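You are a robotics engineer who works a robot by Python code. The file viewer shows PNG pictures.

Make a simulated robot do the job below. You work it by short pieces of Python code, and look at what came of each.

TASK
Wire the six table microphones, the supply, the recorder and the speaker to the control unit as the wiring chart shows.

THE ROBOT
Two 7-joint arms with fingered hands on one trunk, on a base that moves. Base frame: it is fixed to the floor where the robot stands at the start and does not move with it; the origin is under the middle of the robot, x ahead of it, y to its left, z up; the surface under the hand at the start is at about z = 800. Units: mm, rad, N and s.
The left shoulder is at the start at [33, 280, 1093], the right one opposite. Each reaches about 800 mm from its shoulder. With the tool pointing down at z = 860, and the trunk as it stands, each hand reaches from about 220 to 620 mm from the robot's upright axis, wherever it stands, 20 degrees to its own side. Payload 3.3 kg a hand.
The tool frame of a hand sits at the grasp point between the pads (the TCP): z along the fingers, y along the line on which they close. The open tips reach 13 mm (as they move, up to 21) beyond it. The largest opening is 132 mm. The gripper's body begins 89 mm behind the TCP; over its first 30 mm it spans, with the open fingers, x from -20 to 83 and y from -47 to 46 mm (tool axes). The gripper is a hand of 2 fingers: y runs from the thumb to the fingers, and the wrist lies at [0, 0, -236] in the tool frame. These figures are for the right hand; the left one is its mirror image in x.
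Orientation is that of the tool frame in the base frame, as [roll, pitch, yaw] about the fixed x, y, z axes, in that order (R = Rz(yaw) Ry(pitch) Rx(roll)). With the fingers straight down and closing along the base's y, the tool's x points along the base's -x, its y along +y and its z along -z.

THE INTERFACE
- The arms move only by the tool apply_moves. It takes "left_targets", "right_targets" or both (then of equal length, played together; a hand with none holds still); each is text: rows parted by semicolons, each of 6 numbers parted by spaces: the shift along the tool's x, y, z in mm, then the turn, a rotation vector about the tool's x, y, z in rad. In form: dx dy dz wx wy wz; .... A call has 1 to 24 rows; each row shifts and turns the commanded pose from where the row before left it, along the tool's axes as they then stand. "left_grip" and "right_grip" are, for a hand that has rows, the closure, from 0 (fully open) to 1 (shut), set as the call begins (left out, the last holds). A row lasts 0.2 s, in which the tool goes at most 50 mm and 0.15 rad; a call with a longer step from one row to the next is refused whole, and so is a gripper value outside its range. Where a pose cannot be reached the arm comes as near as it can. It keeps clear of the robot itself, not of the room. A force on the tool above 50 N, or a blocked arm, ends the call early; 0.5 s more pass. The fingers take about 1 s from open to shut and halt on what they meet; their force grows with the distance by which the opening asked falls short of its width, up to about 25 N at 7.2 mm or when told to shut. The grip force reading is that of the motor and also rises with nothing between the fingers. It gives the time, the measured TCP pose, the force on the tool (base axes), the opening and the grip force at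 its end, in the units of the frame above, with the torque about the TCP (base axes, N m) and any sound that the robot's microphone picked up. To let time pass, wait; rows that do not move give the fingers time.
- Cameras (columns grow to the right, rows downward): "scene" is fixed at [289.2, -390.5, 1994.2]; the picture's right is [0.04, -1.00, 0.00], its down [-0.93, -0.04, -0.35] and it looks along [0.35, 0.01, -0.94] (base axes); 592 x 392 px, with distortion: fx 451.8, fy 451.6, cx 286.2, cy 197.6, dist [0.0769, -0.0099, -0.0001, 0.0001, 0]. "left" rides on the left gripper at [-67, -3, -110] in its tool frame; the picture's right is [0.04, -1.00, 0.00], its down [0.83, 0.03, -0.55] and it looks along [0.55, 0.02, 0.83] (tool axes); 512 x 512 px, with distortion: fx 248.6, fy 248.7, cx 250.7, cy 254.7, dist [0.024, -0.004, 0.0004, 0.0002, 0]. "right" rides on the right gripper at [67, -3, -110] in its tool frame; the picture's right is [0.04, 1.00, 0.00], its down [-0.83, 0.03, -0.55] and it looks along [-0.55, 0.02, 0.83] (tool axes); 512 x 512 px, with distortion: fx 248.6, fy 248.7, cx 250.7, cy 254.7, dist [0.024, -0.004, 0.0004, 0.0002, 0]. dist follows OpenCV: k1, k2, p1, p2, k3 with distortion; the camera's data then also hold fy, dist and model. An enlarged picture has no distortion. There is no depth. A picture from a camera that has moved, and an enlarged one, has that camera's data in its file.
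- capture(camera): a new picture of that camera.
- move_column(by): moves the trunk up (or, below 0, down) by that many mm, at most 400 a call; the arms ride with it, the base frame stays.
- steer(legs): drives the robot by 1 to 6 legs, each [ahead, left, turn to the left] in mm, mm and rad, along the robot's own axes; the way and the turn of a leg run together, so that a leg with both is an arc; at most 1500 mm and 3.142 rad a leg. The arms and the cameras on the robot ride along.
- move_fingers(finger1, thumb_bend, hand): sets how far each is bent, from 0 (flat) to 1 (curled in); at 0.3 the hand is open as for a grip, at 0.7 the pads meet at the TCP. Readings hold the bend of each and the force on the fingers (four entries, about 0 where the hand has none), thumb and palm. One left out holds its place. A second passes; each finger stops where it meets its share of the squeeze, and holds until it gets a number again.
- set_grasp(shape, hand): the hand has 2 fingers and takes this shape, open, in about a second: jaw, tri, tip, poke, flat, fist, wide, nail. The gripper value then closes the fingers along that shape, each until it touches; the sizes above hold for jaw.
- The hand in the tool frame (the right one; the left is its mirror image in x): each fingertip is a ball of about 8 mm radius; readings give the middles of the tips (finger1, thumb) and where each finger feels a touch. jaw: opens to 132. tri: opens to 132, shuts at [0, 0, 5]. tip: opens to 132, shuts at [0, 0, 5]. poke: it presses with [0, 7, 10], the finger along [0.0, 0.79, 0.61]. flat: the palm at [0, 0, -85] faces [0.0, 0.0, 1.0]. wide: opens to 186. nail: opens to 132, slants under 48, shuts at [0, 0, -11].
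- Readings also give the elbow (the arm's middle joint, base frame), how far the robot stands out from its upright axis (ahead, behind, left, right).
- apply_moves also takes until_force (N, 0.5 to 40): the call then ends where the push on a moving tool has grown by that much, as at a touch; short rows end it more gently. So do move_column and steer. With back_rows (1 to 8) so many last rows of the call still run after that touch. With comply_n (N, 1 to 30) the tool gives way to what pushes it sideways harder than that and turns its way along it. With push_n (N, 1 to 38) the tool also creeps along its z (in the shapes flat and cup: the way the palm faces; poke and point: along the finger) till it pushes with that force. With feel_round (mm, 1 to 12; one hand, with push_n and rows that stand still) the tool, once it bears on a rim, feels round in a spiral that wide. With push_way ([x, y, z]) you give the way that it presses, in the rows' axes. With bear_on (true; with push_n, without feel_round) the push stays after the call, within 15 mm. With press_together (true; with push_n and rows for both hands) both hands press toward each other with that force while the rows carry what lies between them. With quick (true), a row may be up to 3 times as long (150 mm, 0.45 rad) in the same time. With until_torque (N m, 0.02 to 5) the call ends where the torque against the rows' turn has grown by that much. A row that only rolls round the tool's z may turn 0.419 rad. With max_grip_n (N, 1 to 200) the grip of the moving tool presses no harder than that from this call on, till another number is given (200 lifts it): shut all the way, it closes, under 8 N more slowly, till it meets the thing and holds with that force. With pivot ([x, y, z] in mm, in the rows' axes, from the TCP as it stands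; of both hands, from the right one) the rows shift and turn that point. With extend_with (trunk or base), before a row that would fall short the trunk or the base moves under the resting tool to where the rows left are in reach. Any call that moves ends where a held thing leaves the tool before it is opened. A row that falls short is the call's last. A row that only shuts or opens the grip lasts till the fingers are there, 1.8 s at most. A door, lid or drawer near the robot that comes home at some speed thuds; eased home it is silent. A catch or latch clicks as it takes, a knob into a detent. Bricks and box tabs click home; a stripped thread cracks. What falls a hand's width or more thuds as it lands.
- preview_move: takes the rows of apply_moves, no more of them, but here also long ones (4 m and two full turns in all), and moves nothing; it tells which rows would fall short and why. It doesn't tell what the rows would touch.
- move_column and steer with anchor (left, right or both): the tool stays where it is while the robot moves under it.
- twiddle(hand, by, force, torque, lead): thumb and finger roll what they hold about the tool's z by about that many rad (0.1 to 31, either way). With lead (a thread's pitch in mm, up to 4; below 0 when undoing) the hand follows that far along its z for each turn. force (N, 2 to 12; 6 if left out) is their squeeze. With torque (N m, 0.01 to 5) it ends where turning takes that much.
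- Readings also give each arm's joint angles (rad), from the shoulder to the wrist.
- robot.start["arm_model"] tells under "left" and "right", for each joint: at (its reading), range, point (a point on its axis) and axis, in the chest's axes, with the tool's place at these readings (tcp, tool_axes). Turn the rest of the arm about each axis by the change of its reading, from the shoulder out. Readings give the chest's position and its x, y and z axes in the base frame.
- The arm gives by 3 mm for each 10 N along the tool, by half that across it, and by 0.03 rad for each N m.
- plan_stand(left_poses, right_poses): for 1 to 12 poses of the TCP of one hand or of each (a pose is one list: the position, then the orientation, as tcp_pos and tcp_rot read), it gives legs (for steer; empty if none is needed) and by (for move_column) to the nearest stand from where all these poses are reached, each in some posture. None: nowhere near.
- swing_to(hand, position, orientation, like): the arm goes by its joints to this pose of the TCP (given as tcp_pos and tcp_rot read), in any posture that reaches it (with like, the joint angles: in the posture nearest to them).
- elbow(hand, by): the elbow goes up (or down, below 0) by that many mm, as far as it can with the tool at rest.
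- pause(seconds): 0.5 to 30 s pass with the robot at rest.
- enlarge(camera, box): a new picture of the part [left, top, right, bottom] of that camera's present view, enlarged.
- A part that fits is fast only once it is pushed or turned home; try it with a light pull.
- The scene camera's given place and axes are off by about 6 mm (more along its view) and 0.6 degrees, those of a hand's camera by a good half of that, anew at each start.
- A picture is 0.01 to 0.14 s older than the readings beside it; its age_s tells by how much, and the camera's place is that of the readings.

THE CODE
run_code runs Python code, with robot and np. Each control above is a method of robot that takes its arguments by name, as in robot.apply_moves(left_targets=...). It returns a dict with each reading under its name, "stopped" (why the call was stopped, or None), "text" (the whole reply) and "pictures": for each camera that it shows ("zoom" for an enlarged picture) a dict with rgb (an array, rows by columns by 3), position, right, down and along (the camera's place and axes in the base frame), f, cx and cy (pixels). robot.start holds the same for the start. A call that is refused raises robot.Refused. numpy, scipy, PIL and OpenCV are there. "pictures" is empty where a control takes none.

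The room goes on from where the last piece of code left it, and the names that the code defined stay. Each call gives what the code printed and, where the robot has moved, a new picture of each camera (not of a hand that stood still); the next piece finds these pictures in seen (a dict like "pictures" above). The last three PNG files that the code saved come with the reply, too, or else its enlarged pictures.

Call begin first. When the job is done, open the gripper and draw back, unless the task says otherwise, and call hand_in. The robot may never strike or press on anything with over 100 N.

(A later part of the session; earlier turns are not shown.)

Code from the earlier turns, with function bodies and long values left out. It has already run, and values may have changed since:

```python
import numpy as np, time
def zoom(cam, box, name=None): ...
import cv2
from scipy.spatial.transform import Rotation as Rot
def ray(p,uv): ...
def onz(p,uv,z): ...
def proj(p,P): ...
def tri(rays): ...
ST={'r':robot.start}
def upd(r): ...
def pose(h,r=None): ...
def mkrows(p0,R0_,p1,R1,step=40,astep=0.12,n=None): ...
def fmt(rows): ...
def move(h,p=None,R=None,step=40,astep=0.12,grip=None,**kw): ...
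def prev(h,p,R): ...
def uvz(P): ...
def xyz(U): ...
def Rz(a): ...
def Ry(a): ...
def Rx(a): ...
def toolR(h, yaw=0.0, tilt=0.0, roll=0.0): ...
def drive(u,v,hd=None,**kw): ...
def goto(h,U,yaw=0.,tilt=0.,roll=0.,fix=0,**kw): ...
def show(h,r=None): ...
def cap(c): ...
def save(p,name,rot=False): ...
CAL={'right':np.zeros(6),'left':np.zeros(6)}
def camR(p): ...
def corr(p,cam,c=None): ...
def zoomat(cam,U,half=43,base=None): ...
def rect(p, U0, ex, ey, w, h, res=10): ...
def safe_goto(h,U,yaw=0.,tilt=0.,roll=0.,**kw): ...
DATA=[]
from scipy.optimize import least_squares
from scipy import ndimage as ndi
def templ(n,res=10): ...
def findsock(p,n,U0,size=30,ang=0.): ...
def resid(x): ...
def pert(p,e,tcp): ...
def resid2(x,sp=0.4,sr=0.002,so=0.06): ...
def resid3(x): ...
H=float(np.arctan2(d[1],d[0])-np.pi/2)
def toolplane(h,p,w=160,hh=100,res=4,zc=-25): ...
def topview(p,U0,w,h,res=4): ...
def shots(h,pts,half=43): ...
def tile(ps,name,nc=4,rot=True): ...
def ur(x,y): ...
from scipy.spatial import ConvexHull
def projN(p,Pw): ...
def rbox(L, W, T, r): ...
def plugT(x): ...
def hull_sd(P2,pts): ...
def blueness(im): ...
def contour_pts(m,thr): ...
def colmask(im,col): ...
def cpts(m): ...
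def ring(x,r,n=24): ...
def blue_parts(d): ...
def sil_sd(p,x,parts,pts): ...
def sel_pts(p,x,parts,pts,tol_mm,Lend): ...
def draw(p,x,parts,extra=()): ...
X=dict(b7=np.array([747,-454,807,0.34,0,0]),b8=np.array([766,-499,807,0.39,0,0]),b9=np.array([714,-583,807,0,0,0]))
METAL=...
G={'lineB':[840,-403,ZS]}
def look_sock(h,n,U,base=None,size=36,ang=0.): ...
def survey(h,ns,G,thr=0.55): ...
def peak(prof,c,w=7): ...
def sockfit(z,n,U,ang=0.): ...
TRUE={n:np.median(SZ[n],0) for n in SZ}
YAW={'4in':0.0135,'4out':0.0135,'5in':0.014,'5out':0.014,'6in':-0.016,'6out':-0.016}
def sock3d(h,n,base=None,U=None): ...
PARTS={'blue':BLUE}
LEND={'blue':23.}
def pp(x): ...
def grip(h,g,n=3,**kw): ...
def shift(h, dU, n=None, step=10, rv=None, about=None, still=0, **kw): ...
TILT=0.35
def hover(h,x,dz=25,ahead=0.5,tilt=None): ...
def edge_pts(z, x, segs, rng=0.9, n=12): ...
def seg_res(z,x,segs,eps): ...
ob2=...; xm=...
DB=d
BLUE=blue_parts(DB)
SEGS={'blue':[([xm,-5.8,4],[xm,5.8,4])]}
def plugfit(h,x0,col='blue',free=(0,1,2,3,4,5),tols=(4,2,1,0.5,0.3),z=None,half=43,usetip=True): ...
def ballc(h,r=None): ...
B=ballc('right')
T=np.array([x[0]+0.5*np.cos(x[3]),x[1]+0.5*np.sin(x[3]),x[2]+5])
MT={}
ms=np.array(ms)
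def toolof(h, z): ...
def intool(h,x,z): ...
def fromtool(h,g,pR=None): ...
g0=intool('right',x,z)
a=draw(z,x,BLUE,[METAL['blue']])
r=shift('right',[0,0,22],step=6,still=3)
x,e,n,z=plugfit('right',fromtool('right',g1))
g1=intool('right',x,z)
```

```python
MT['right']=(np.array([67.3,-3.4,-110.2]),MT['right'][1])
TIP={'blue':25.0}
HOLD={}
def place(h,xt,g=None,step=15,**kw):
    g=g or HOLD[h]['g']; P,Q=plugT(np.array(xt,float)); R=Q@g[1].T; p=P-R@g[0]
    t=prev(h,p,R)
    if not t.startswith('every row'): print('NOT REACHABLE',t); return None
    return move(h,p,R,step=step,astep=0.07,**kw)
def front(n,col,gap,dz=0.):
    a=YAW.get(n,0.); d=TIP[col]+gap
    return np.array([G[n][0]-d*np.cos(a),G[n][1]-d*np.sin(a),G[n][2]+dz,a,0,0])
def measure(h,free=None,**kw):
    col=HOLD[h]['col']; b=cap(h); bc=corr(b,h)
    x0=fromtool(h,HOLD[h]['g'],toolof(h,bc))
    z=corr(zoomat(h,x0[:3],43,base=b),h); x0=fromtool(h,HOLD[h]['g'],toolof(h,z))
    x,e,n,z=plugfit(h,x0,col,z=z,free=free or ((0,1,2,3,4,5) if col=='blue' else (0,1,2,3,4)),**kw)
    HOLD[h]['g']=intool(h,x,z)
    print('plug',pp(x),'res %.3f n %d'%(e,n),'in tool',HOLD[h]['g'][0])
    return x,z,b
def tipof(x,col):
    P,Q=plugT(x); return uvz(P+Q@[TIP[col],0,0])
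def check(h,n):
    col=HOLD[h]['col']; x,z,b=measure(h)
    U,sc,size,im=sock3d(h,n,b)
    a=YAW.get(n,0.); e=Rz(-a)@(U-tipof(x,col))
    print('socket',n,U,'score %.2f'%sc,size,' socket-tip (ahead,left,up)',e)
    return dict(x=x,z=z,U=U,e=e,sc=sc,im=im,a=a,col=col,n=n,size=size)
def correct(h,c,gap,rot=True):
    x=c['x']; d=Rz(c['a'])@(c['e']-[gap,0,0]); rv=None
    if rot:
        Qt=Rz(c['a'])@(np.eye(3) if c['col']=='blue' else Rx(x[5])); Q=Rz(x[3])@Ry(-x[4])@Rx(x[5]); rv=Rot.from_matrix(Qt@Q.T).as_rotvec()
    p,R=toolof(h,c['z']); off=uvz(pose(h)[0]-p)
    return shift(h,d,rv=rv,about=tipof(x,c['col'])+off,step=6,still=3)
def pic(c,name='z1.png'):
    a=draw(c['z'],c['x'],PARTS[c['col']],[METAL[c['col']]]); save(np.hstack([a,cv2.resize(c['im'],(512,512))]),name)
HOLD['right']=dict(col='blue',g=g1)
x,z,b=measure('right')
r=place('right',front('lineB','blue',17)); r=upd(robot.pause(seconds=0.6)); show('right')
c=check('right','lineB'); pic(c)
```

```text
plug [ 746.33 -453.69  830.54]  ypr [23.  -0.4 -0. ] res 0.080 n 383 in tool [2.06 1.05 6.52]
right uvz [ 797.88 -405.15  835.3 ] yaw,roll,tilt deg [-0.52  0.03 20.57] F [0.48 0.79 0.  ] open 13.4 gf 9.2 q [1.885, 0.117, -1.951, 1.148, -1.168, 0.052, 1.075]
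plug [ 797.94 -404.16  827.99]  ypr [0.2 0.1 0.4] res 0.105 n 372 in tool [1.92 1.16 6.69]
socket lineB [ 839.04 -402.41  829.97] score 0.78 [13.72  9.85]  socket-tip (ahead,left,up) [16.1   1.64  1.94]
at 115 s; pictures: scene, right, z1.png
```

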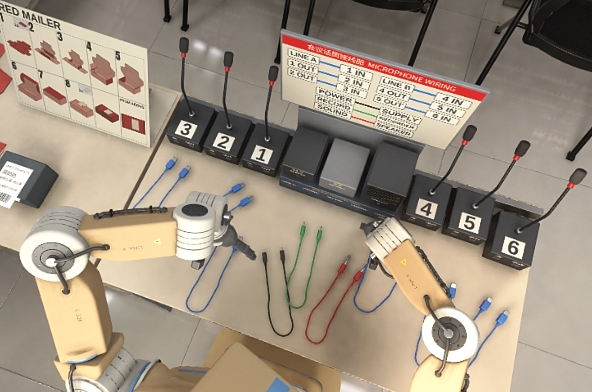

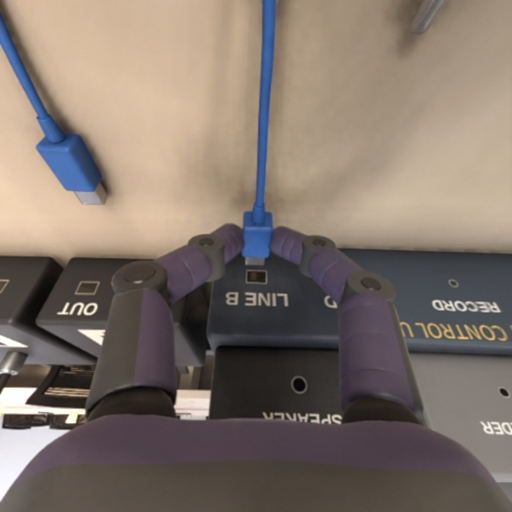

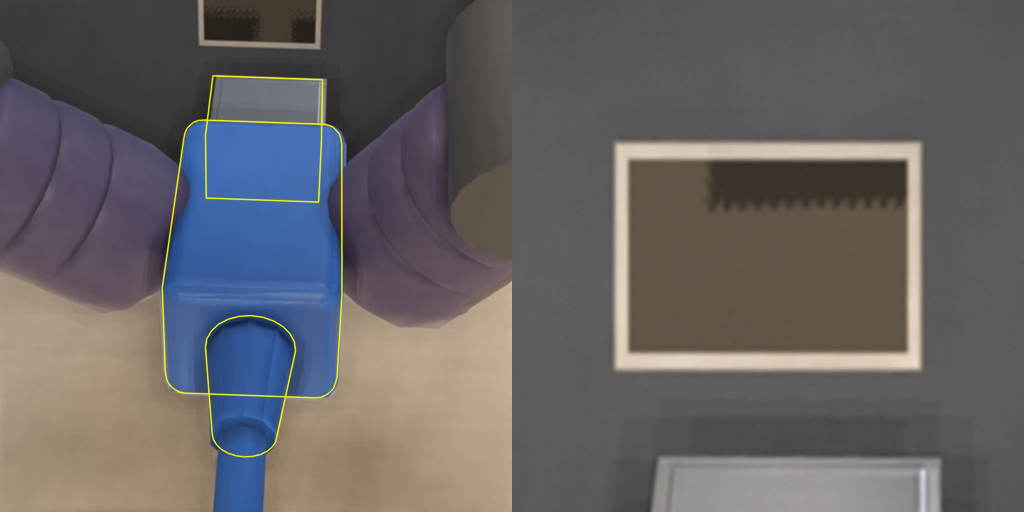

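```python
SEGS['blue']=[([xm,-5.8,4],[xm,5.8,4]),([17,5.8,4],[xm,5.8,4]),([17,-5.8,4],[xm,-5.8,4])]
def near_balls(h,z,c,rad=9.7):
    p,R=toolof(h,z); m=np.zeros(len(c),bool)
    for t in ST['r'][h+'_fingertips']:
        B=p+R@np.array([0,t[1],t[2]]); q=projN(z,B[None])[0]; sc=z['f']/((B-z['position'])@z['along'])
        m|=np.hypot(*(c-q).T)<rad*sc
    return m
def plugfit(h,x0,col='blue',free=(0,1,2,3,4,5),tols=(4,2,1,0.6,0.4),z=None,half=43,usetip=True):
    x0=np.array(x0,float); x=x0.copy(); free=list(free)
    if z is None: z=corr(zoomat(h,x[:3],half),h)
    c=cpts(colmask(z['rgb'],col)); c=c[~near_balls(h,z,c)]
    parts=PARTS[col]; sc_=np.array([1,1,1,.03,.03,.03]); segs=SEGS.get(col,[])
    for tol in tols:
        pts,sc=sel_pts(z,x,parts,c,tol,LEND[col]); pts=pts[::2]
        eps=edge_pts(z,x,segs,0.7) if (tol<=0.6 and usetip) else []
        def f(y):
            xx=x.copy(); xx[free]=y
            return np.r_[sil_sd(z,xx,parts,pts)/sc,np.repeat(seg_res(z,xx,segs,eps),25),(xx-x0)/sc_*0.01]
        s=least_squares(f,x[free],loss='cauchy',f_scale=tol/4,x_scale=sc_[free]); x[free]=s.x
    z['pts']=pts; z['eps']=eps
    return x,float(np.sqrt(np.mean(s.fun**2))),len(pts),z
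def draw(p,x,parts,extra=(),k=1):
    im=cv2.resize(p['rgb'],None,fx=k,fy=k,interpolation=cv2.INTER_CUBIC); P,R=plugT(x)
    for q in list(parts)+list(extra):
        P2=(projN(p,P+q@R.T)+.5)*k-.5; h=P2[ConvexHull(P2).vertices]
        cv2.polylines(im,[np.round(h*16).astype(np.int32)],True,(255,255,0),1,cv2.LINE_AA,4)
    for q in p.get('pts',[])[::4]: cv2.circle(im,tuple(np.round((q+.5)*k-.5).astype(int).tolist()),1,(255,0,0),-1)
    for _,q in p.get('eps',[]): cv2.circle(im,tuple(np.round((q+.5)*k-.5).astype(int).tolist()),2,(0,255,0),-1)
    return np.ascontiguousarray(im[::-1,::-1])
for i in range(2): c=check('right','lineB')
save(draw(c['z'],c['x'],BLUE,[METAL['blue']],2),'z1.png')
```

```text
plug [ 797.92 -404.29  827.99]  ypr [-0.6  0.2 -0.5] res 0.067 n 259 in tool [1.93 1.03 6.69]
socket lineB [ 839.04 -402.41  829.97] score 0.78 [13.72  9.85]  socket-tip (ahead,left,up) [16.12  2.15  1.91]
plug [ 797.89 -404.38  828.03]  ypr [-0.4  0.1 -0.5] res 0.065 n 261 in tool [1.95 0.94 6.63]
socket lineB [ 839.04 -402.41  829.97] score 0.78 [13.72  9.85]  socket-tip (ahead,left,up) [16.15  2.14  1.91]
at 115 s; pictures: z1.png
```

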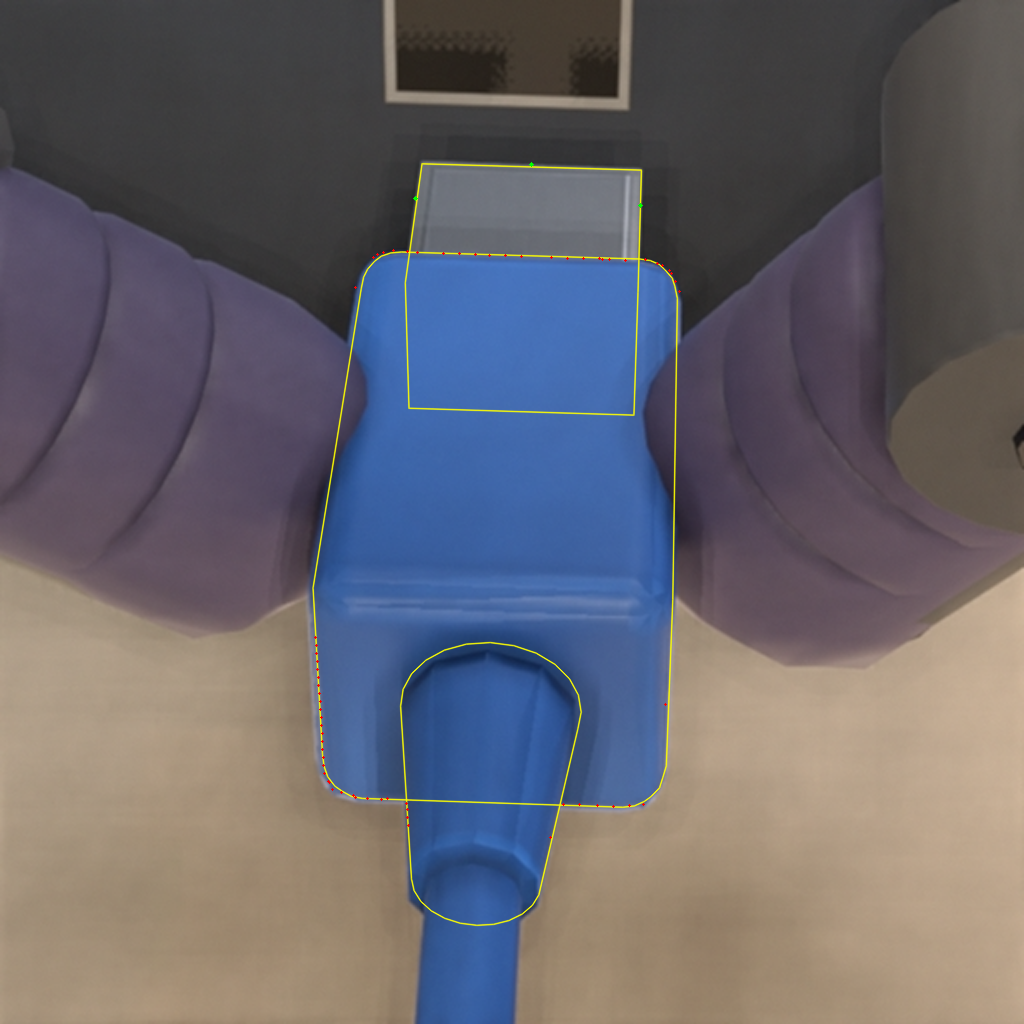

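```python
def metal_blue(w=5.85,t=4.0,xe=23.9): return np.array([[x,sy*(w-k),sz*(t-k)] for x,k in((12,0),(xe,0),(xe+1.1,1.1)) for sy in(-1,1) for sz in(-1,1)])
def grad_pts(z,x,parts,Lend,rng,h=None,sp=0.5):
    P,R=plugT(x); sc=z['f']/((P-z['position'])@z['along']); g=cv2.GaussianBlur(z['rgb'].astype(np.float32),(0,0),0.6)
    hs=[projN(z,P+q@R.T) for q in parts]; S=[];N=[];T=[];K=[]
    for k,P2 in enumerate(hs):
        v=P2[ConvexHull(P2).vertices]; v2=np.roll(v,-1,0); L=np.linalg.norm(v2-v,axis=1); cs=np.r_[0,np.cumsum(L)]
        s=np.arange(0,cs[-1],sp*sc); i=np.searchsorted(cs,s,side='right')-1; t=(v2-v)[i]/L[i,None]
        Q=v[i]+t*(s-cs[i])[:,None]; ok=np.ones(len(Q),bool)
        for j,O in enumerate(hs):
            if j!=k: ok&=hull_sd(O,Q)>0.5*sc
        ok&=hull_sd(projN(z,P+np.vstack([ring(-Lend+1.5,3.5),ring(-Lend-10,3.5)])@R.T),Q)>0
        ok&=(Q>8).all(1)&(Q<503).all(1)
        if h: ok&=~near_balls(h,z,Q)
        S.append(Q[ok]);T.append(t[ok]);K.append(np.full(ok.sum(),k))
    S=np.vstack(S);T=np.vstack(T);K=np.concatenate(K);N=np.c_[T[:,1],-T[:,0]]
    ss=np.arange(-rng*sc,rng*sc,0.25); prof=0
    for o in (-2,0,2):
        Q=S[:,None]+o*T[:,None]+ss[None,:,None]*N[:,None]
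        prof=prof+np.stack([ndi.map_coordinates(g[...,c],[Q[...,1],Q[...,0]],order=1) for c in range(3)],2)/3
    gr=ndi.gaussian_filter1d(np.linalg.norm(np.gradient(prof,axis=1),axis=2)*4,2,axis=1)
    i=gr.argmax(1); ok=(gr.max(1)>4)&(i>0)&(i<len(ss)-1)
    return (S+ss[i,None]*N)[ok],K[ok],sc
def part_sd(z,x,parts,pts,K):
    P,R=plugT(x); out=np.zeros(len(pts))
    for k,q in enumerate(parts):
        if (K==k).any(): out[K==k]=hull_sd(projN(z,P+q@R.T),pts[K==k])
    return out
def allparts(y): return blue_parts(np.r_[y[:6],10])+[metal_blue(y[6],y[7],y[8])]
yd=np.r_[DB[:6],5.85,4.0,23.9]
for rng in (0.6,0.4):
    S=[grad_pts(p,xx,allparts(yd),23,rng) for xx,p in ob2]
    def f(y):
        parts=allparts(y); out=[]
        for i,((xx,p),(pts,K,sc)) in enumerate(zip(ob2,S)):
            x_=np.r_[y[9+4*i:13+4*i],0,0]
            out.append(part_sd(p,x_,parts,pts,K)/sc); out.append([(x_[2]-807)*0.1])
        return np.concatenate(out)
    s=least_squares(f,np.r_[yd,np.concatenate([xx[:4] for xx,p in ob2])],loss='soft_l1',f_scale=0.05)
    yd=s.x[:9]; ob2=[(np.r_[s.x[9+4*i:13+4*i],0,0],p) for i,(xx,p) in enumerate(ob2)]
    print(yd.round(3).tolist(),np.median(np.abs(s.fun)),[round(float(o[0][2]),2) for o in ob2])
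PARTS['blue']=allparts(yd)[:2]; METAL['blue']=allparts(yd)[2]
def plugfit(h,x0,col='blue',free=(0,1,2,3,4,5),tols=(4,2,1,0.6),z=None,half=43,rngs=(0.6,0.4)):
    x0=np.array(x0,float); x=x0.copy(); free=list(free)
    if z is None: z=corr(zoomat(h,x[:3],half),h)
    c=cpts(colmask(z['rgb'],col)); c=c[~near_balls(h,z,c)]
    parts=PARTS[col]; sc_=np.array([1,1,1,.03,.03,.03])
    def solve(res,fs):
        def f(y):
            xx=x.copy(); xx[free]=y
            return np.r_[res(xx),(xx-x0)/sc_*0.01]
        s=least_squares(f,x[free],loss='cauchy',f_scale=fs,x_scale=sc_[free]); x[free]=s.x; return s
    for tol in tols:
        pts,sc=sel_pts(z,x,parts,c,tol,LEND[col]); pts=pts[::2]
        s=solve(lambda xx:sil_sd(z,xx,parts,pts)/sc,tol/4)
    ap=parts+[METAL[col]]
    for rng in rngs:
        pts,K,sc=grad_pts(z,x,ap,LEND[col],rng,h,0.25)
        s=solve(lambda xx:part_sd(z,xx,ap,pts,K)/sc,0.06)
    z['pts']=pts
    return x,float(np.median(np.abs(s.fun))),len(pts),z
for i in range(2): c=check('right','lineB')
save(draw(c['z'],c['x'],PARTS['blue'],[METAL['blue']],2),'z1.png')
```

```text
[26.112, 15.902, 14.205, 2.187, 3.986, 2.69, 5.85, 4.001, 23.829] 0.03298856772678662 [807.43, 807.01, 806.91, 805.88, 807.28, 806.56]
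[25.995, 15.886, 14.113, 2.101, 3.976, 2.711, 5.839, 4.153, 23.726] 0.029270735694579858 [807.4, 806.99, 807.1, 805.95, 807.13, 806.54]
plug [ 798.13 -404.26  827.83]  ypr [-0.7  0.1 -0.4] res 0.018 n 188 in tool [1.79 1.06 6.91]
socket lineB [ 839.04 -402.41  829.97] score 0.78 [13.72  9.85]  socket-tip (ahead,left,up) [15.91  2.13  2.09]
plug [ 798.28 -404.26  827.69]  ypr [-0.6  0.3 -0.4] res 0.018 n 187 in tool [1.71 1.06 7.09]
socket lineB [ 839.04 -402.41  829.97] score 0.78 [13.72  9.85]  socket-tip (ahead,left,up) [15.76  2.12  2.17]
at 115 s; pictures: z1.png
```

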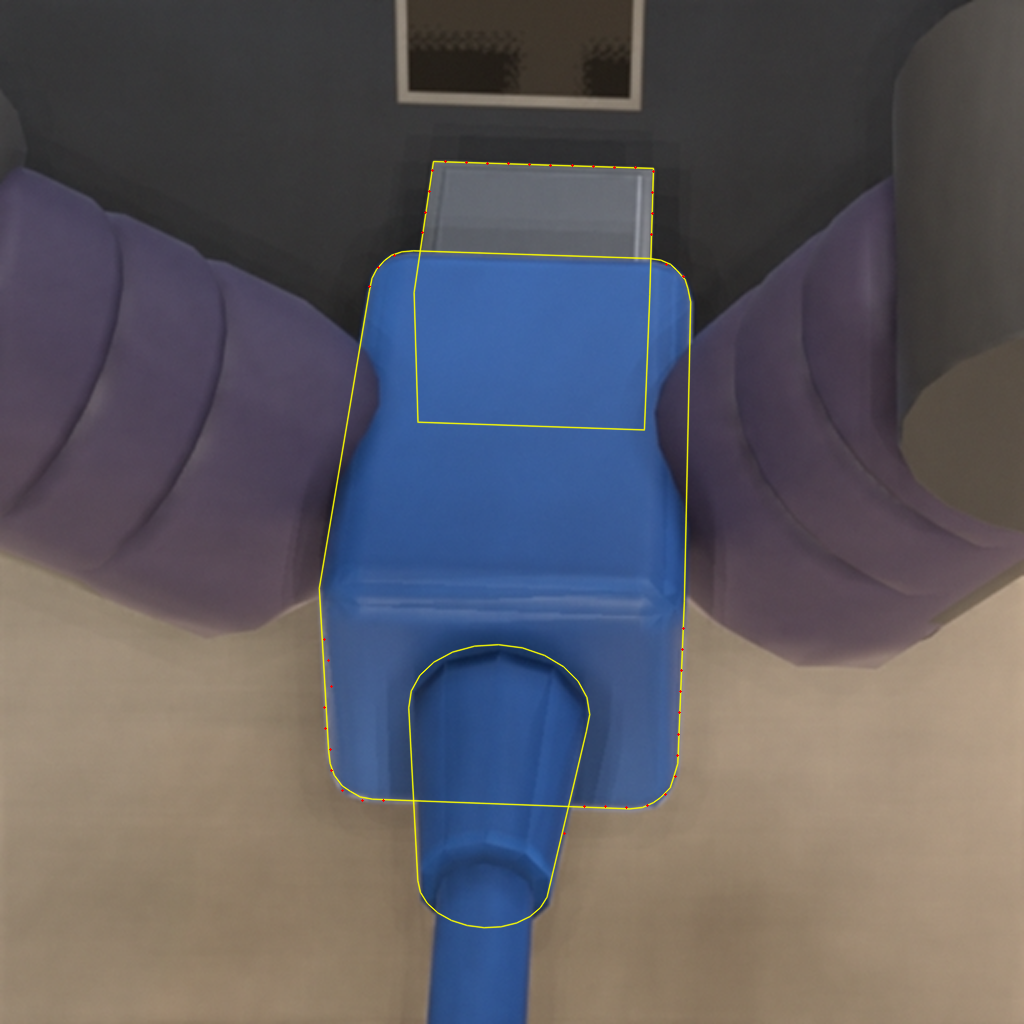

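```python
for i in range(3):
    r=correct('right',c,15); c=check('right','lineB')
    if np.abs(c['e'][1:]).max()<0.3: break
show('right'); pic(c)
```

```text
plug [ 799.68 -400.14  830.21]  ypr [0.2 0.3 0. ] res 0.019 n 190 in tool [1.58 1.05 7.33]
socket lineB [ 839.39 -400.68  830.04] score 0.80 [13.72  9.86]  socket-tip (ahead,left,up) [14.71 -0.63 -0.31]
plug [ 799.69 -403.22  829.5 ]  ypr [ 0.1 -0.3 -0.2] res 0.018 n 192 in tool [1.62 1.06 7.28]
socket lineB [ 840.47 -403.4   829.56] score 0.82 [13.72  9.85]  socket-tip (ahead,left,up) [15.78 -0.25  0.19]
right uvz [ 798.51 -402.21  835.9 ] yaw,roll,tilt deg [ 0.17  0.19 19.88] F [-0.35 -0.22  1.7 ] open 13.4 gf 9.2 q [1.888, 0.11, -1.951, 1.124, -1.171, 0.08, 1.049]
at 117 s; pictures: scene, z1.png
```

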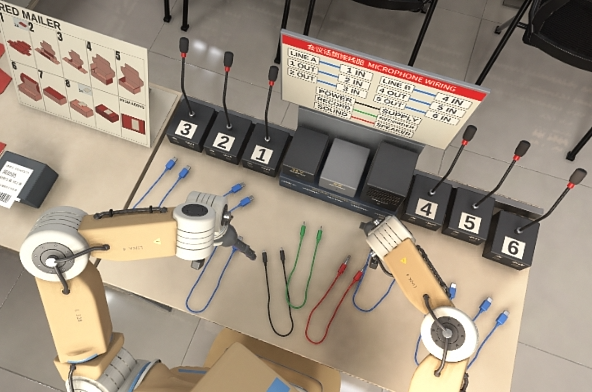

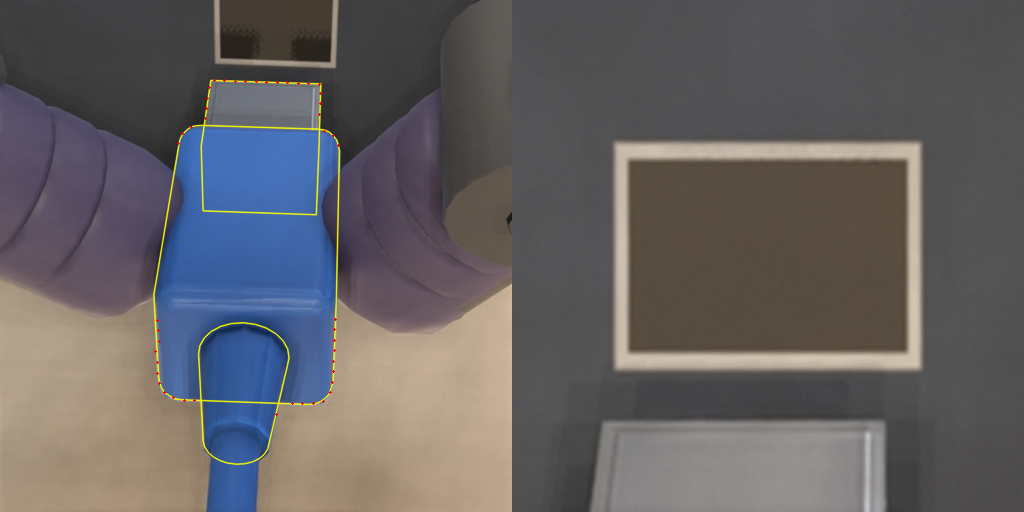

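```python
def fwd(n,d): a=YAW.get(n,0.); return np.array([d*np.cos(a),d*np.sin(a),0])
r=shift('right',Rz(c['a'])@(c['e']-[2,0,0]),step=3,still=3); show('right')
x,z,b=measure('right')
def near(h,n,x,b,gap):
    # socket outline against the plug's tip, on the plane `gap` ahead of the tip
    col=HOLD[h]['col']; a=YAW.get(n,0.); T=tipof(x,col)+fwd(n,gap); z=corr(zoomat(h,T,base=b),h)
    ex=np.array([np.sin(a),-np.cos(a),0]); ey=np.array([0,0,-1.]); res=20
    im=rect(z,T,ex,ey,24,24,res); g=im.astype(np.float32).mean(2); c0=(g.shape[0]-1)/2
    if col=='blue':
        py=g[:,int(c0-4*res):int(c0+4*res)].mean(1); t=peak(py,c0-5.2*res,28)
        px=g[int(t+0.8*res):int(t+2*res)].mean(0); l,r_=peak(px,c0-7.2*res,22),peak(px,c0+7.2*res,22)
        dx=((l+r_)/2-c0)/res; dy=(t-c0)/res+TRUE['lineA'][1]/2; w=(r_-l)/res; k=TRUE['lineA'][0]/w
        o=uvz(z['position']); U=o+(T+dx*ex+dy*ey-o)*k
        print('near: on plane (left,up)',round(-dx,2),round(-dy,2),'width',round(w,2),' by size',Rz(-a)@(U-tipof(x,col)))
    return im
im=near('right','lineB',x,b,2)
save(np.hstack([draw(z,x,PARTS['blue'],[METAL['blue']]),cv2.resize(im,(512,512))]),'z1.png')
```

```text
right uvz [ 812.64 -402.69  837.7 ] yaw,roll,tilt deg [ 0.17  0.19 19.88] F [ 0.66 -0.1   0.2 ] open 13.4 gf 9.2 q [1.876, 0.063, -1.979, 0.997, -1.155, 0.129, 0.984]
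plug [ 813.29 -402.77  829.85]  ypr [ 0.2 -0.1 -0.1] res 0.016 n 190 in tool [1.98 1.08 6.8 ]
near: on plane (left,up) -0.52 -0.38 width 13.81  by size [ 1.17 -0.56  0.21]
at 119 s; pictures: scene, right, z1.png
```

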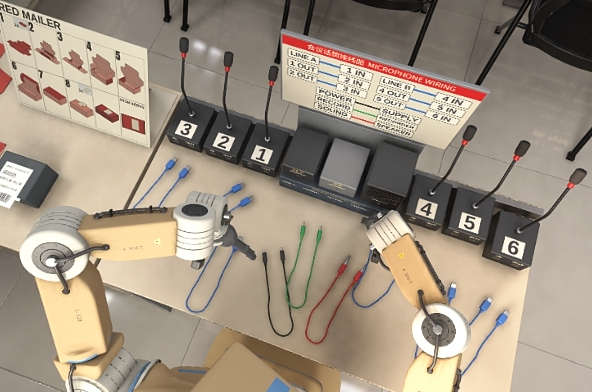

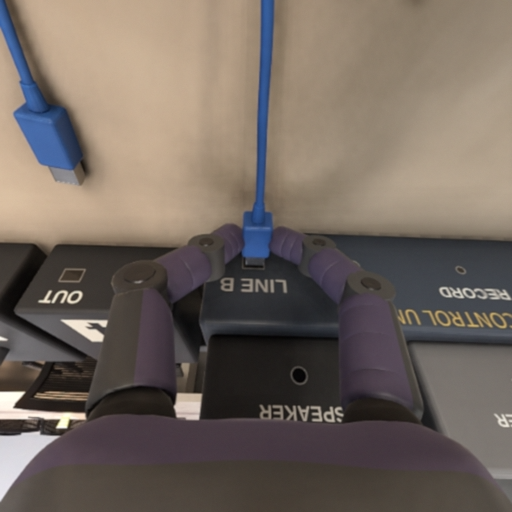

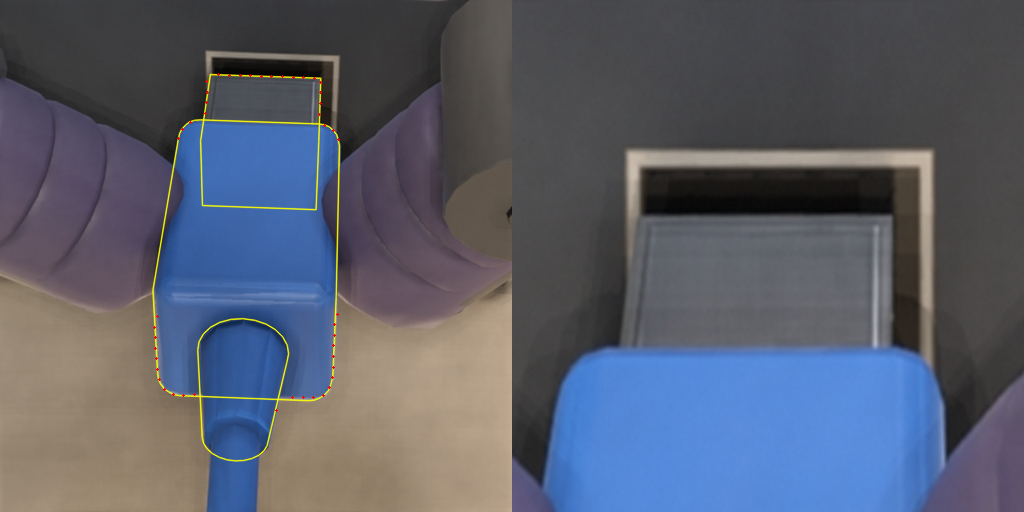

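```python
r=shift('right',[0.5,-0.5,0],n=1,still=1)
r=shift('right',fwd('lineB',15),step=1,until_force=6); show('right'); print(r['text'])
x,z,b=measure('right'); print('tip',tipof(x,'blue'))
save(draw(z,x,PARTS['blue'],[METAL['blue']]),'z1.png')
```

```text
STOPPED: stopped in row 12 (right hand): the force on the tool changed by as much as was asked; the commanded pose now lies on the row's line, as far along as the tool got
right uvz [ 821.06 -404.7   838.4 ] yaw,roll,tilt deg [ 0.17  0.19 19.82] F [-2.44 -0.26 -0.6 ] open 13.6 gf 20.0 q [1.869, 0.033, -1.998, 0.916, -1.148, 0.164, 0.942]
time_s: 122.1
left_tcp_pos: [537.2, -241.0, 998.9]
left_tcp_rot: [-3.14, 0.005, -0.312]
left_contact_force: [-0.7, 0.1, -0.2]
left_moment: [0.0, -0.02, 0.01]
left_opening: 131.9
left_gripper_force: 0.0
left_shape: jaw
left_bend: [0.3, 0.3]
left_finger forces: [0.0, 0.1, 0.0, 0.0, 0.1, 0.1]
left_fingertips: [[-0.3, 73.9, 4.9], [-0.6, -75.0, 5.4]]
left_joint angles: [2.566, 0.365, -2.028, 1.85, -1.262, 0.799, 1.403]
left_elbow: [448.1, -38.6, 1310.3]
right_tcp_pos: [657.0, -637.4, 838.4]
right_tcp_rot: [3.138, 0.346, 2.831]
right_contact_force: [-2.4, 0.5, -0.6]
right_moment: [0.02, -0.01, 0.01]
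right_opening: 13.6
right_gripper_force: 20.0
right_shape: jaw
right_bend: [0.66, 0.67]
right_finger forces: [17.6, 0.1, 0.1, 0.1, 17.6, 0.0]
right_fingertips: [[0.0, 14.0, 4.2], [-0.5, -12.5, 4.7]]
right_touch: [[-0.2, 9.9, 4.1], [-0.6, -5.7, 3.5]]
right_joint angles: [1.869, 0.033, -1.998, 0.916, -1.148, 0.164, 0.942]
right_elbow: [359.8, -663.8, 1146.7]
right joints allow a turn about the tool's z of: [2.443, -4.363]
trunk travel left (down, up): [-374.0, 387.0]
robot x, y, heading: [134.6, -316.6, -0.309]
stands out: [608.0, 301.0, 426.0, 343.0]
chest position: [152.6, -322.3, 1092.3]
chest axes: [[0.9504, -0.3034, -0.0684], [0.3041, 0.9526, -0.0004], [0.0653, -0.0204, 0.9977]]
stopped in row 12 (right hand): the force on the tool changed by as much as was asked; the commanded pose now lies on the row's line, as far along as the tool got
plug [ 820.89 -402.74  831.27]  ypr [-0.1 -2.1 -1.4] res 0.014 n 116 in tool [2.72 1.55 5.36]
tip [ 845.87 -402.76  830.35]
at 122 s; pictures: scene, right, z1.png
```

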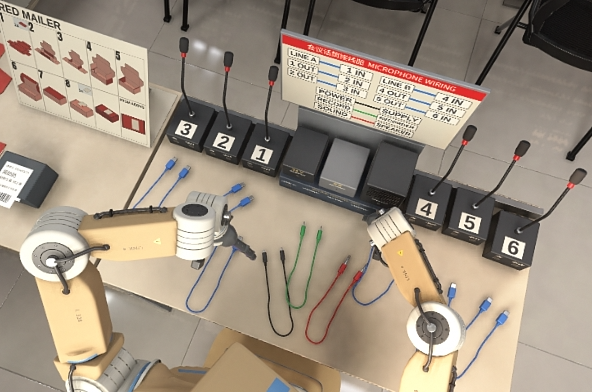

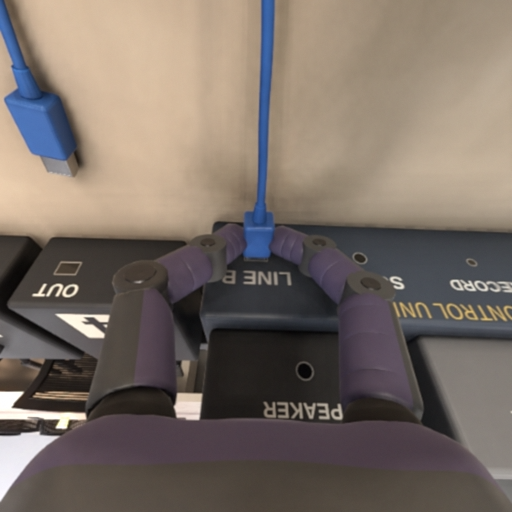

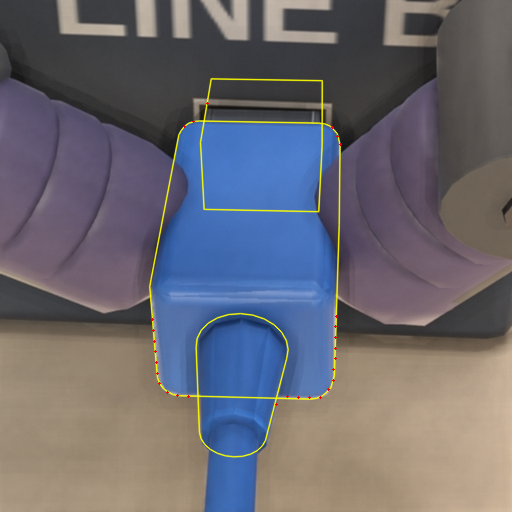

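```python
def sounds(r): return [l for l in r['text'].split('\n') if 'sound' in l.lower() or 'click' in l.lower() or 'heard' in l.lower()]
r=shift('right',fwd('lineB',10),step=0.7,until_force=15); show('right'); print(sounds(r),[k for k in r if k not in robot.start])
r=upd(robot.pause(seconds=0.6)); print(uvz(r['right_mean force']) if 'right_mean force' in r else r['text'])
x,z,b=measure('right'); print('tip',tipof(x,'blue'))
save(draw(z,x,PARTS['blue'],[METAL['blue']]),'z1.png')
```

```text
right uvz [ 827.2  -404.19  836.9 ] yaw,roll,tilt deg [ 0.34  0.19 19.65] F [-11.39  -0.84   0.2 ] open 13.6 gf 19.6 q [1.857, -0.01, -2.028, 0.817, -1.143, 0.215, 0.899]
['heard: snap'] ['right_touch', "right joints allow a turn about the tool's z of", 'heard']
[-10.89  -0.96   0.36]
plug [ 825.34 -401.47  831.23]  ypr [ 0.5 -0.1 -0.3] res 0.017 n 139 in tool [3.46 1.47 4.62]
tip [ 850.34 -401.24  831.2 ]
at 126 s; pictures: scene, right, z1.png
```

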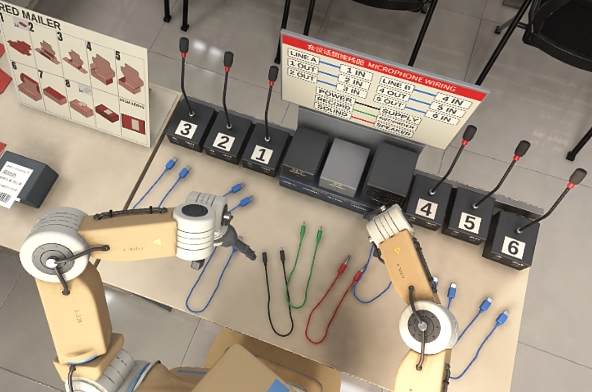

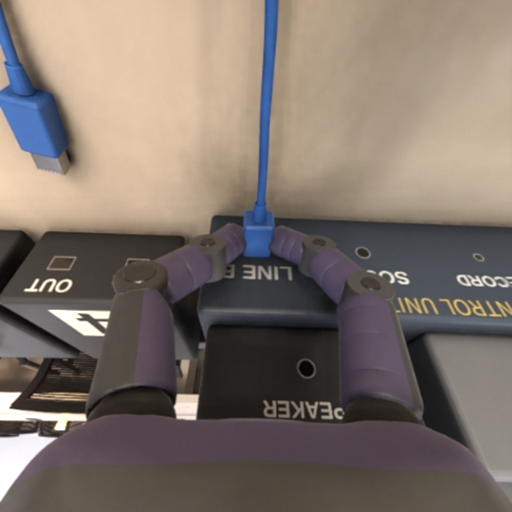

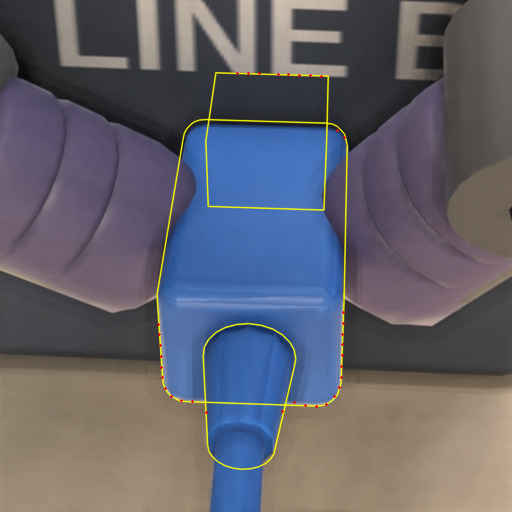

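```python
def mf(h,r=None):
    r=r or ST['r']; return uvz(r.get(h+'_mean force',r[h+'_contact_force']))
for i in range(6):
    r=shift('right',fwd('lineB',-0.7),n=1,still=4); print(mf('right'),uvz(r['right_tcp_pos']),r.get('heard'))
    if mf('right')[0]>2: break
save(zoomat('right',x[:3]),'z1.png',True)
```

```text
[-10.84  -0.83   0.3 ] [ 827.2  -404.19  836.8 ] None
[-10.8   -0.87   0.05] [ 827.2  -404.19  836.8 ] None
[-9.   -0.17  0.57] [ 827.11 -404.22  836.7 ] None
[-7.52 -1.54 -1.21] [ 826.98 -404.16  836.9 ] None
[-5.32 -1.38  0.15] [ 826.86 -404.09  836.8 ] None
[-2.59 -0.28 -0.15] [ 826.74 -403.4   837.4 ] None
at 133 s; pictures: scene, z1.png
```

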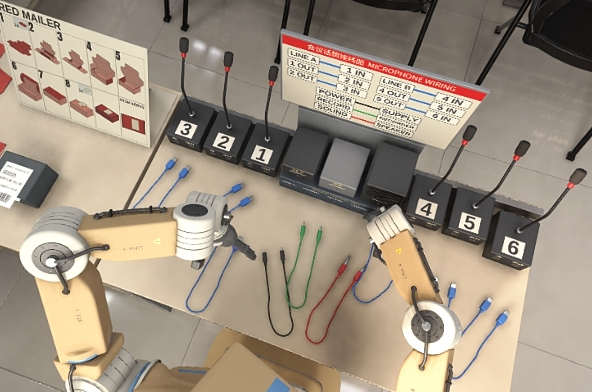

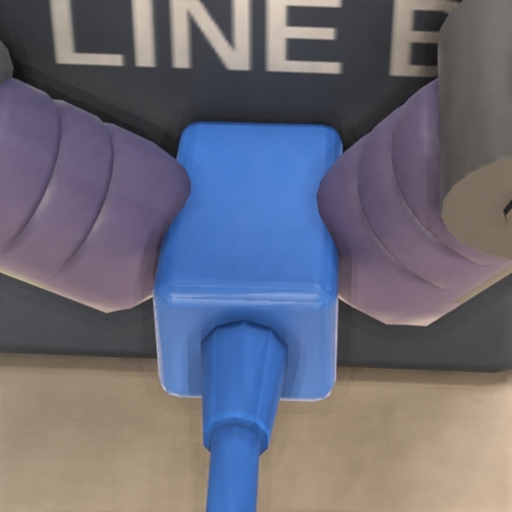

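```python
for i in range(5):
    r=shift('right',fwd('lineB',-0.6),n=1,still=4); print(mf('right'),uvz(r['right_tcp_pos']),r.get('heard'))
    if mf('right')[0]>1.5: break
r=shift('right',fwd('lineB',2.5),n=2,still=3); print(mf('right'))
r=grip('right',0.79,n=4); show('right')
r=shift('right',[-12,0,28],step=8); show('right')
r=safe_goto('right',[790,-470,865],0.7,TILT); r=upd(robot.pause(seconds=0.5))
save(zoomat('right',[830,-403,829]),'z1.png',True)
```

```text
[ 0.91  0.92 -1.28] [ 826.08 -402.66  838.2 ] None
[ 2.36  1.25 -0.4 ] [ 825.09 -403.51  837.7 ] None
[-4.47  0.67 -0.98]
right uvz [ 826.45 -403.49  836.8 ] yaw,roll,tilt deg [ 0.32  0.3  19.71] F [-0.51 -0.06 -0.3 ] open 26.5 gf 0.0 q [1.861, 0.003, -2.014, 0.845, -1.147, 0.195, 0.911]
right uvz [ 814.95 -402.37  866.1 ] yaw,roll,tilt deg [ 0.26  0.3  19.77] F [-0.22 -0.28 -0.4 ] open 26.5 gf 0.1 q [1.925, 0.047, -1.96, 0.953, -1.208, 0.176, 0.949]
at 142 s; pictures: scene, right, z1.png
```

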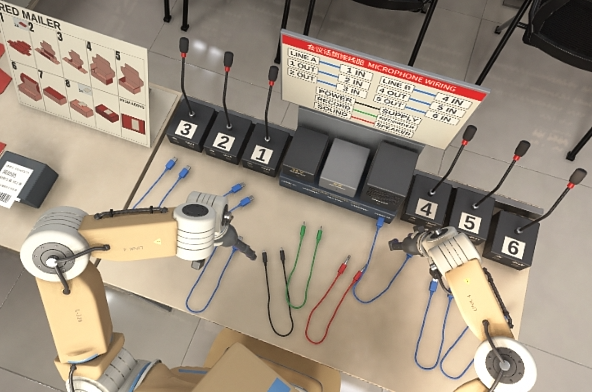

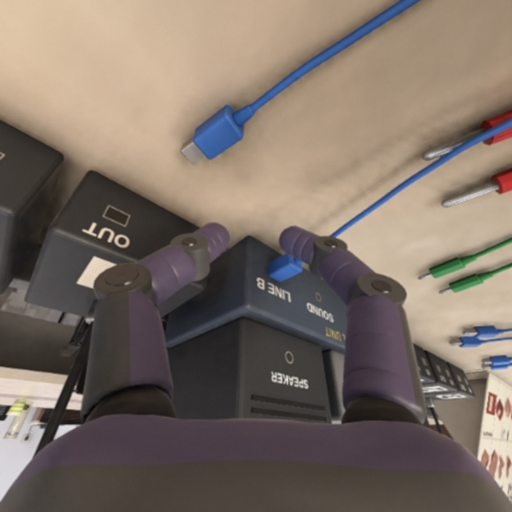

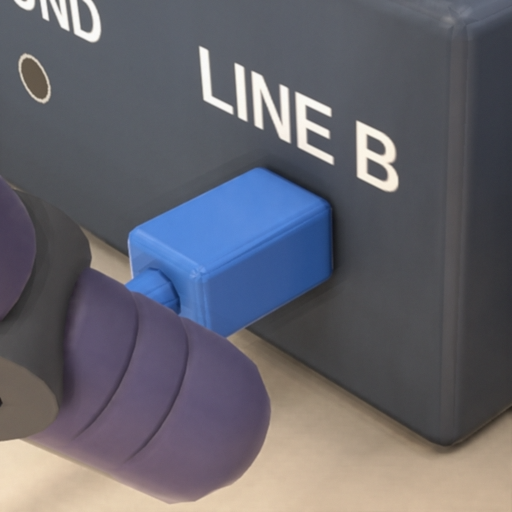

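```python
ZP={'blue':807.0}
def locate(h,px,col='blue',yaws=np.arange(-3.1,3.15,0.15),base=None):
    # px: pixel of the plug's body in the hand's picture, or table coords
    b=base or cap(h); bc=corr(b,h)
    U=uvz(onz(bc,px,ZP[col]+2)) if len(px)==2 else np.array(px,float)
    z=corr(zoomat(h,U,60,base=b),h); m=(colmask(z['rgb'],col)>0)
    ms=m[::4,::4]; best=[]
    def score(x):
        P,R=plugT(x); im=np.zeros(ms.shape,np.uint8)
        for q in PARTS[col]:
            P2=projN(z,P+q@R.T)/4; cv2.fillConvexPoly(im,np.round(cv2.convexHull(P2.astype(np.float32))*16).astype(np.int32),1,8,4)
        im2=np.zeros(ms.shape,np.uint8); P2=projN(z,P+METAL[col]@R.T)/4; cv2.fillConvexPoly(im2,np.round(cv2.convexHull(P2.astype(np.float32))*16).astype(np.int32),1,8,4)
        return (2*(ms&(im>0)).sum()-im.sum()-(ms&(im2>0)&(im==0)).sum())/max(im.sum(),1)
    for a in yaws:
        for du in (-6,-3,0,3,6):
            for dv in (-6,-3,0,3,6):
                x=np.array([U[0]+du,U[1]+dv,ZP[col],a,0,0]); best.append((score(x),x))
    sc,x=max(best,key=lambda t:t[0])
    x,e,n,z=plugfit(h,x,col,free=(0,1,3),z=z,rngs=())
    x,e,n,z=plugfit(h,x,col,free=(0,1,2,3),z=z,tols=(1,))
    print('located',pp(x),'score %.2f res %.3f n %d'%(sc,e,n))
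    return x,z
def descend(h,x,col='blue',ahead=1.0,tilt=None,ballz=3.8):
    # from the hover pose: centre the fingertips on the plug and go down to the table
    for dz in (14,3):
        z=corr(zoomat(h,x[:3]),h); x,e,n,z=plugfit(h,x,col,free=(0,1,2,3),z=z)
        p,R=toolof(h,z); t=np.array(ST['r'][h+'_fingertips']).mean(0); B=uvz(p+R@np.array([0,t[1],t[2]]))
        T=np.array([x[0]+ahead*np.cos(x[3]),x[1]+ahead*np.sin(x[3]),x[2]+ballz+dz])
        ty=Rz(-H)@R[:,1]*(1 if h=='right' else -1); dyaw=(x[3]-np.arctan2(-ty[0],ty[1])+np.pi)%(2*np.pi)-np.pi
        print(' plug',pp(x),'res %.3f n %d'%(e,n),'to go',T-B,'dyaw %.1f'%np.degrees(dyaw))
        r=shift(h,T-B,rv=[0,0,dyaw],step=6,still=2)
        if r.get('stopped'): return None
    r=shift(h,[0,0,-6],step=0.7,until_force=2.5)
    z=corr(zoomat(h,x[:3]),h); x,e,n,z=plugfit(h,x,col,free=(0,1,2,3),z=z,tols=(2,1,0.6))
    p,R=toolof(h,z); t=np.array(ST['r'][h+'_fingertips']).mean(0); B=uvz(p+R@np.array([0,t[1],t[2]]))
    d=Rz(-x[3])@(B-x[:3]); print(' tips from plug middle (ahead,left,up)',d,'touch',r.get(h+'_touch'))
    HOLD[h]=dict(col=col,g=intool(h,x,z))
    return x,z,d
def closelift(h,lift=24,up=0.5,force=20):
    col=HOLD[h]['col']
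    r=shift(h,[0,0,up],n=1,still=1)
    r=grip(h,1.0,n=6,max_grip_n=force); x,z,b=measure(h); a=draw(z,x,PARTS[col],[METAL[col]])
    r=shift(h,[0,0,lift],step=6,still=3); show(h); print(r[h+'_fingertips'],r[h+'_finger forces'],r.get(h+'_touch'))
    x,z,b=measure(h); save(np.hstack([a,draw(z,x,PARTS[col],[METAL[col]])]),'z1.png')
    return x
def up(r):
    ST['r']=r; return r
def upd(r):
    ST['r']=r
    if r.get('stopped'): print('STOPPED:',r['stopped'][:90])
    if r.get('heard'): print('HEARD:',r['heard'])
    return r
x,z=locate('right',(218,133))
r=hover('right',x); r=upd(robot.pause(seconds=0.5))
x,z,d=descend('right',x)
save(draw(z,x,PARTS['blue'],[METAL['blue']]),'z1.png')
```

```text
located [ 783.78 -505.99  805.94]  ypr [-13.4   0.    0. ] score 0.81 res 0.028 n 380
 plug [ 782.73 -505.79  806.31]  ypr [-13.4   0.    0. ] res 0.028 n 349 to go [ 2.96 -0.01 -9.39] dyaw 0.0
 plug [ 784.21 -506.48  807.49]  ypr [-13.5   0.    0. ] res 0.042 n 341 to go [ -0.65  -0.62 -10.82] dyaw -0.1
STOPPED: stopped in row 9 (right hand): the force on the tool changed by as much as was asked; the 
 tips from plug middle (ahead,left,up) [ 1.07 -2.46  3.36] touch [[5.4, 21.6, 13.2], None]
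at 150 s; pictures: scene, right, z1.png
```

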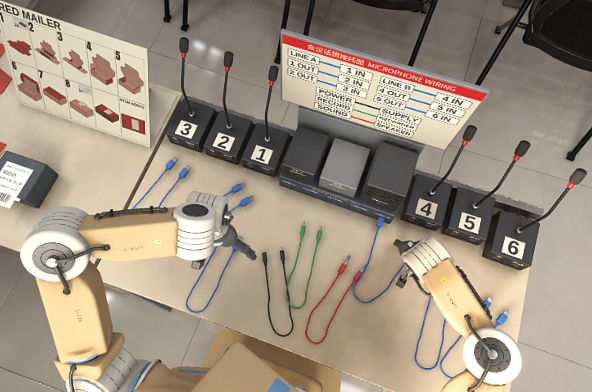

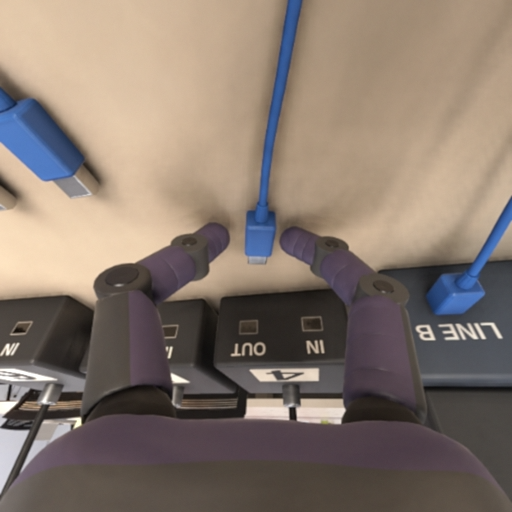

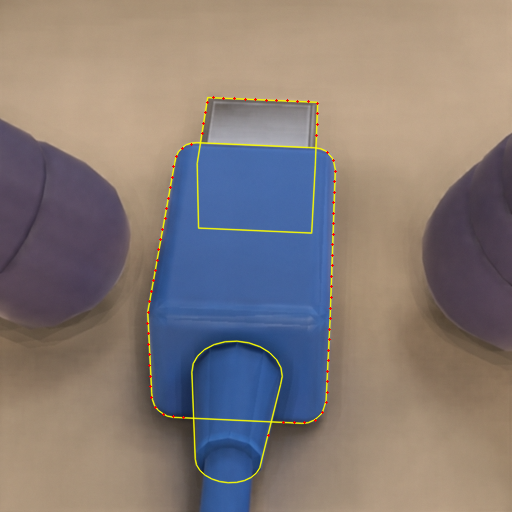

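```python
def lineup(h,n,gap=15,tol=0.35,it=4,go=True):
    col=HOLD[h]['col']
    if go:
        r=place(h,front(n,col,gap+3))
        if r is None or r.get('stopped'): return None
    upd(robot.pause(seconds=0.5)); c=check(h,n)
    for i in range(it):
        if c['sc']<0.5: print('poor socket view'); pic(c); return None
        ang=np.degrees(np.abs([c['x'][3]-c['a'],c['x'][4],c['x'][5] if col=='blue' else 0]).max())
        if np.abs(c['e'][1:]).max()<tol and ang<1.0: break
        r=correct(h,c,gap); c=check(h,n)
    show(h); pic(c); return c
x=closelift('right')
c=lineup('right','4in')
```

```text
plug [ 782.21 -507.18  807.88]  ypr [-14.5  -0.4  -1.2] res 0.021 n 181 in tool [2.65 1.26 6.23]
right uvz [ 781.66 -508.22  840.1 ] yaw,roll,tilt deg [-13.46  -0.25  20.34] F [-0.13 -0.25  0.8 ] open 12.9 gf 19.9 q [1.906, 0.379, -1.908, 1.349, -1.271, -0.04, 1.206]
[[-0.2, 14.1, 4.7], [0.4, -12.0, 3.6]] [18.1, 0.0, 0.0, 0.0, 18.1, 0.1] [[0.6, 8.9, 4.9], [-0.2, -6.8, 3.8]]
plug [ 784.11 -507.11  833.04]  ypr [-14.1  -0.5  -0.8] res 0.026 n 180 in tool [2.14 1.39 7.38]
plug [ 822.26 -480.43  828.23]  ypr [0.1 0.8 0.2] res 0.042 n 186 in tool [2.09 1.3  7.23]
socket 4in [ 862.53 -479.82  829.05] score 0.83 [13.72  9.85]  socket-tip (ahead,left,up) [15.28  0.37  0.49]
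plug [ 822.08 -479.6   829.58]  ypr [ 0.8  0.1 -0.1] res 0.043 n 187 in tool [1.96 1.3  7.45]
socket 4in [ 862.58 -479.47  829.89] score 0.83 [13.72  9.85]  socket-tip (ahead,left,up) [15.5  -0.44  0.25]
plug [ 822.02 -480.2   829.94]  ypr [ 0.8  0.3 -0.2] res 0.036 n 186 in tool [1.87 1.31 7.64]
socket 4in [ 862.56 -479.44  829.87] score 0.83 [13.72  9.85]  socket-tip (ahead,left,up) [15.55  0.19 -0.19]
right uvz [ 821.43 -482.98  837.2 ] yaw,roll,tilt deg [ 1.75  0.3  20.  ] F [ 0.29  0.41 -0.8 ] open 12.9 gf 20.1 q [1.878, 0.281, -1.958, 1.084, -1.138, 0.105, 0.82]
at 158 s; pictures: scene, right, z1.png
```

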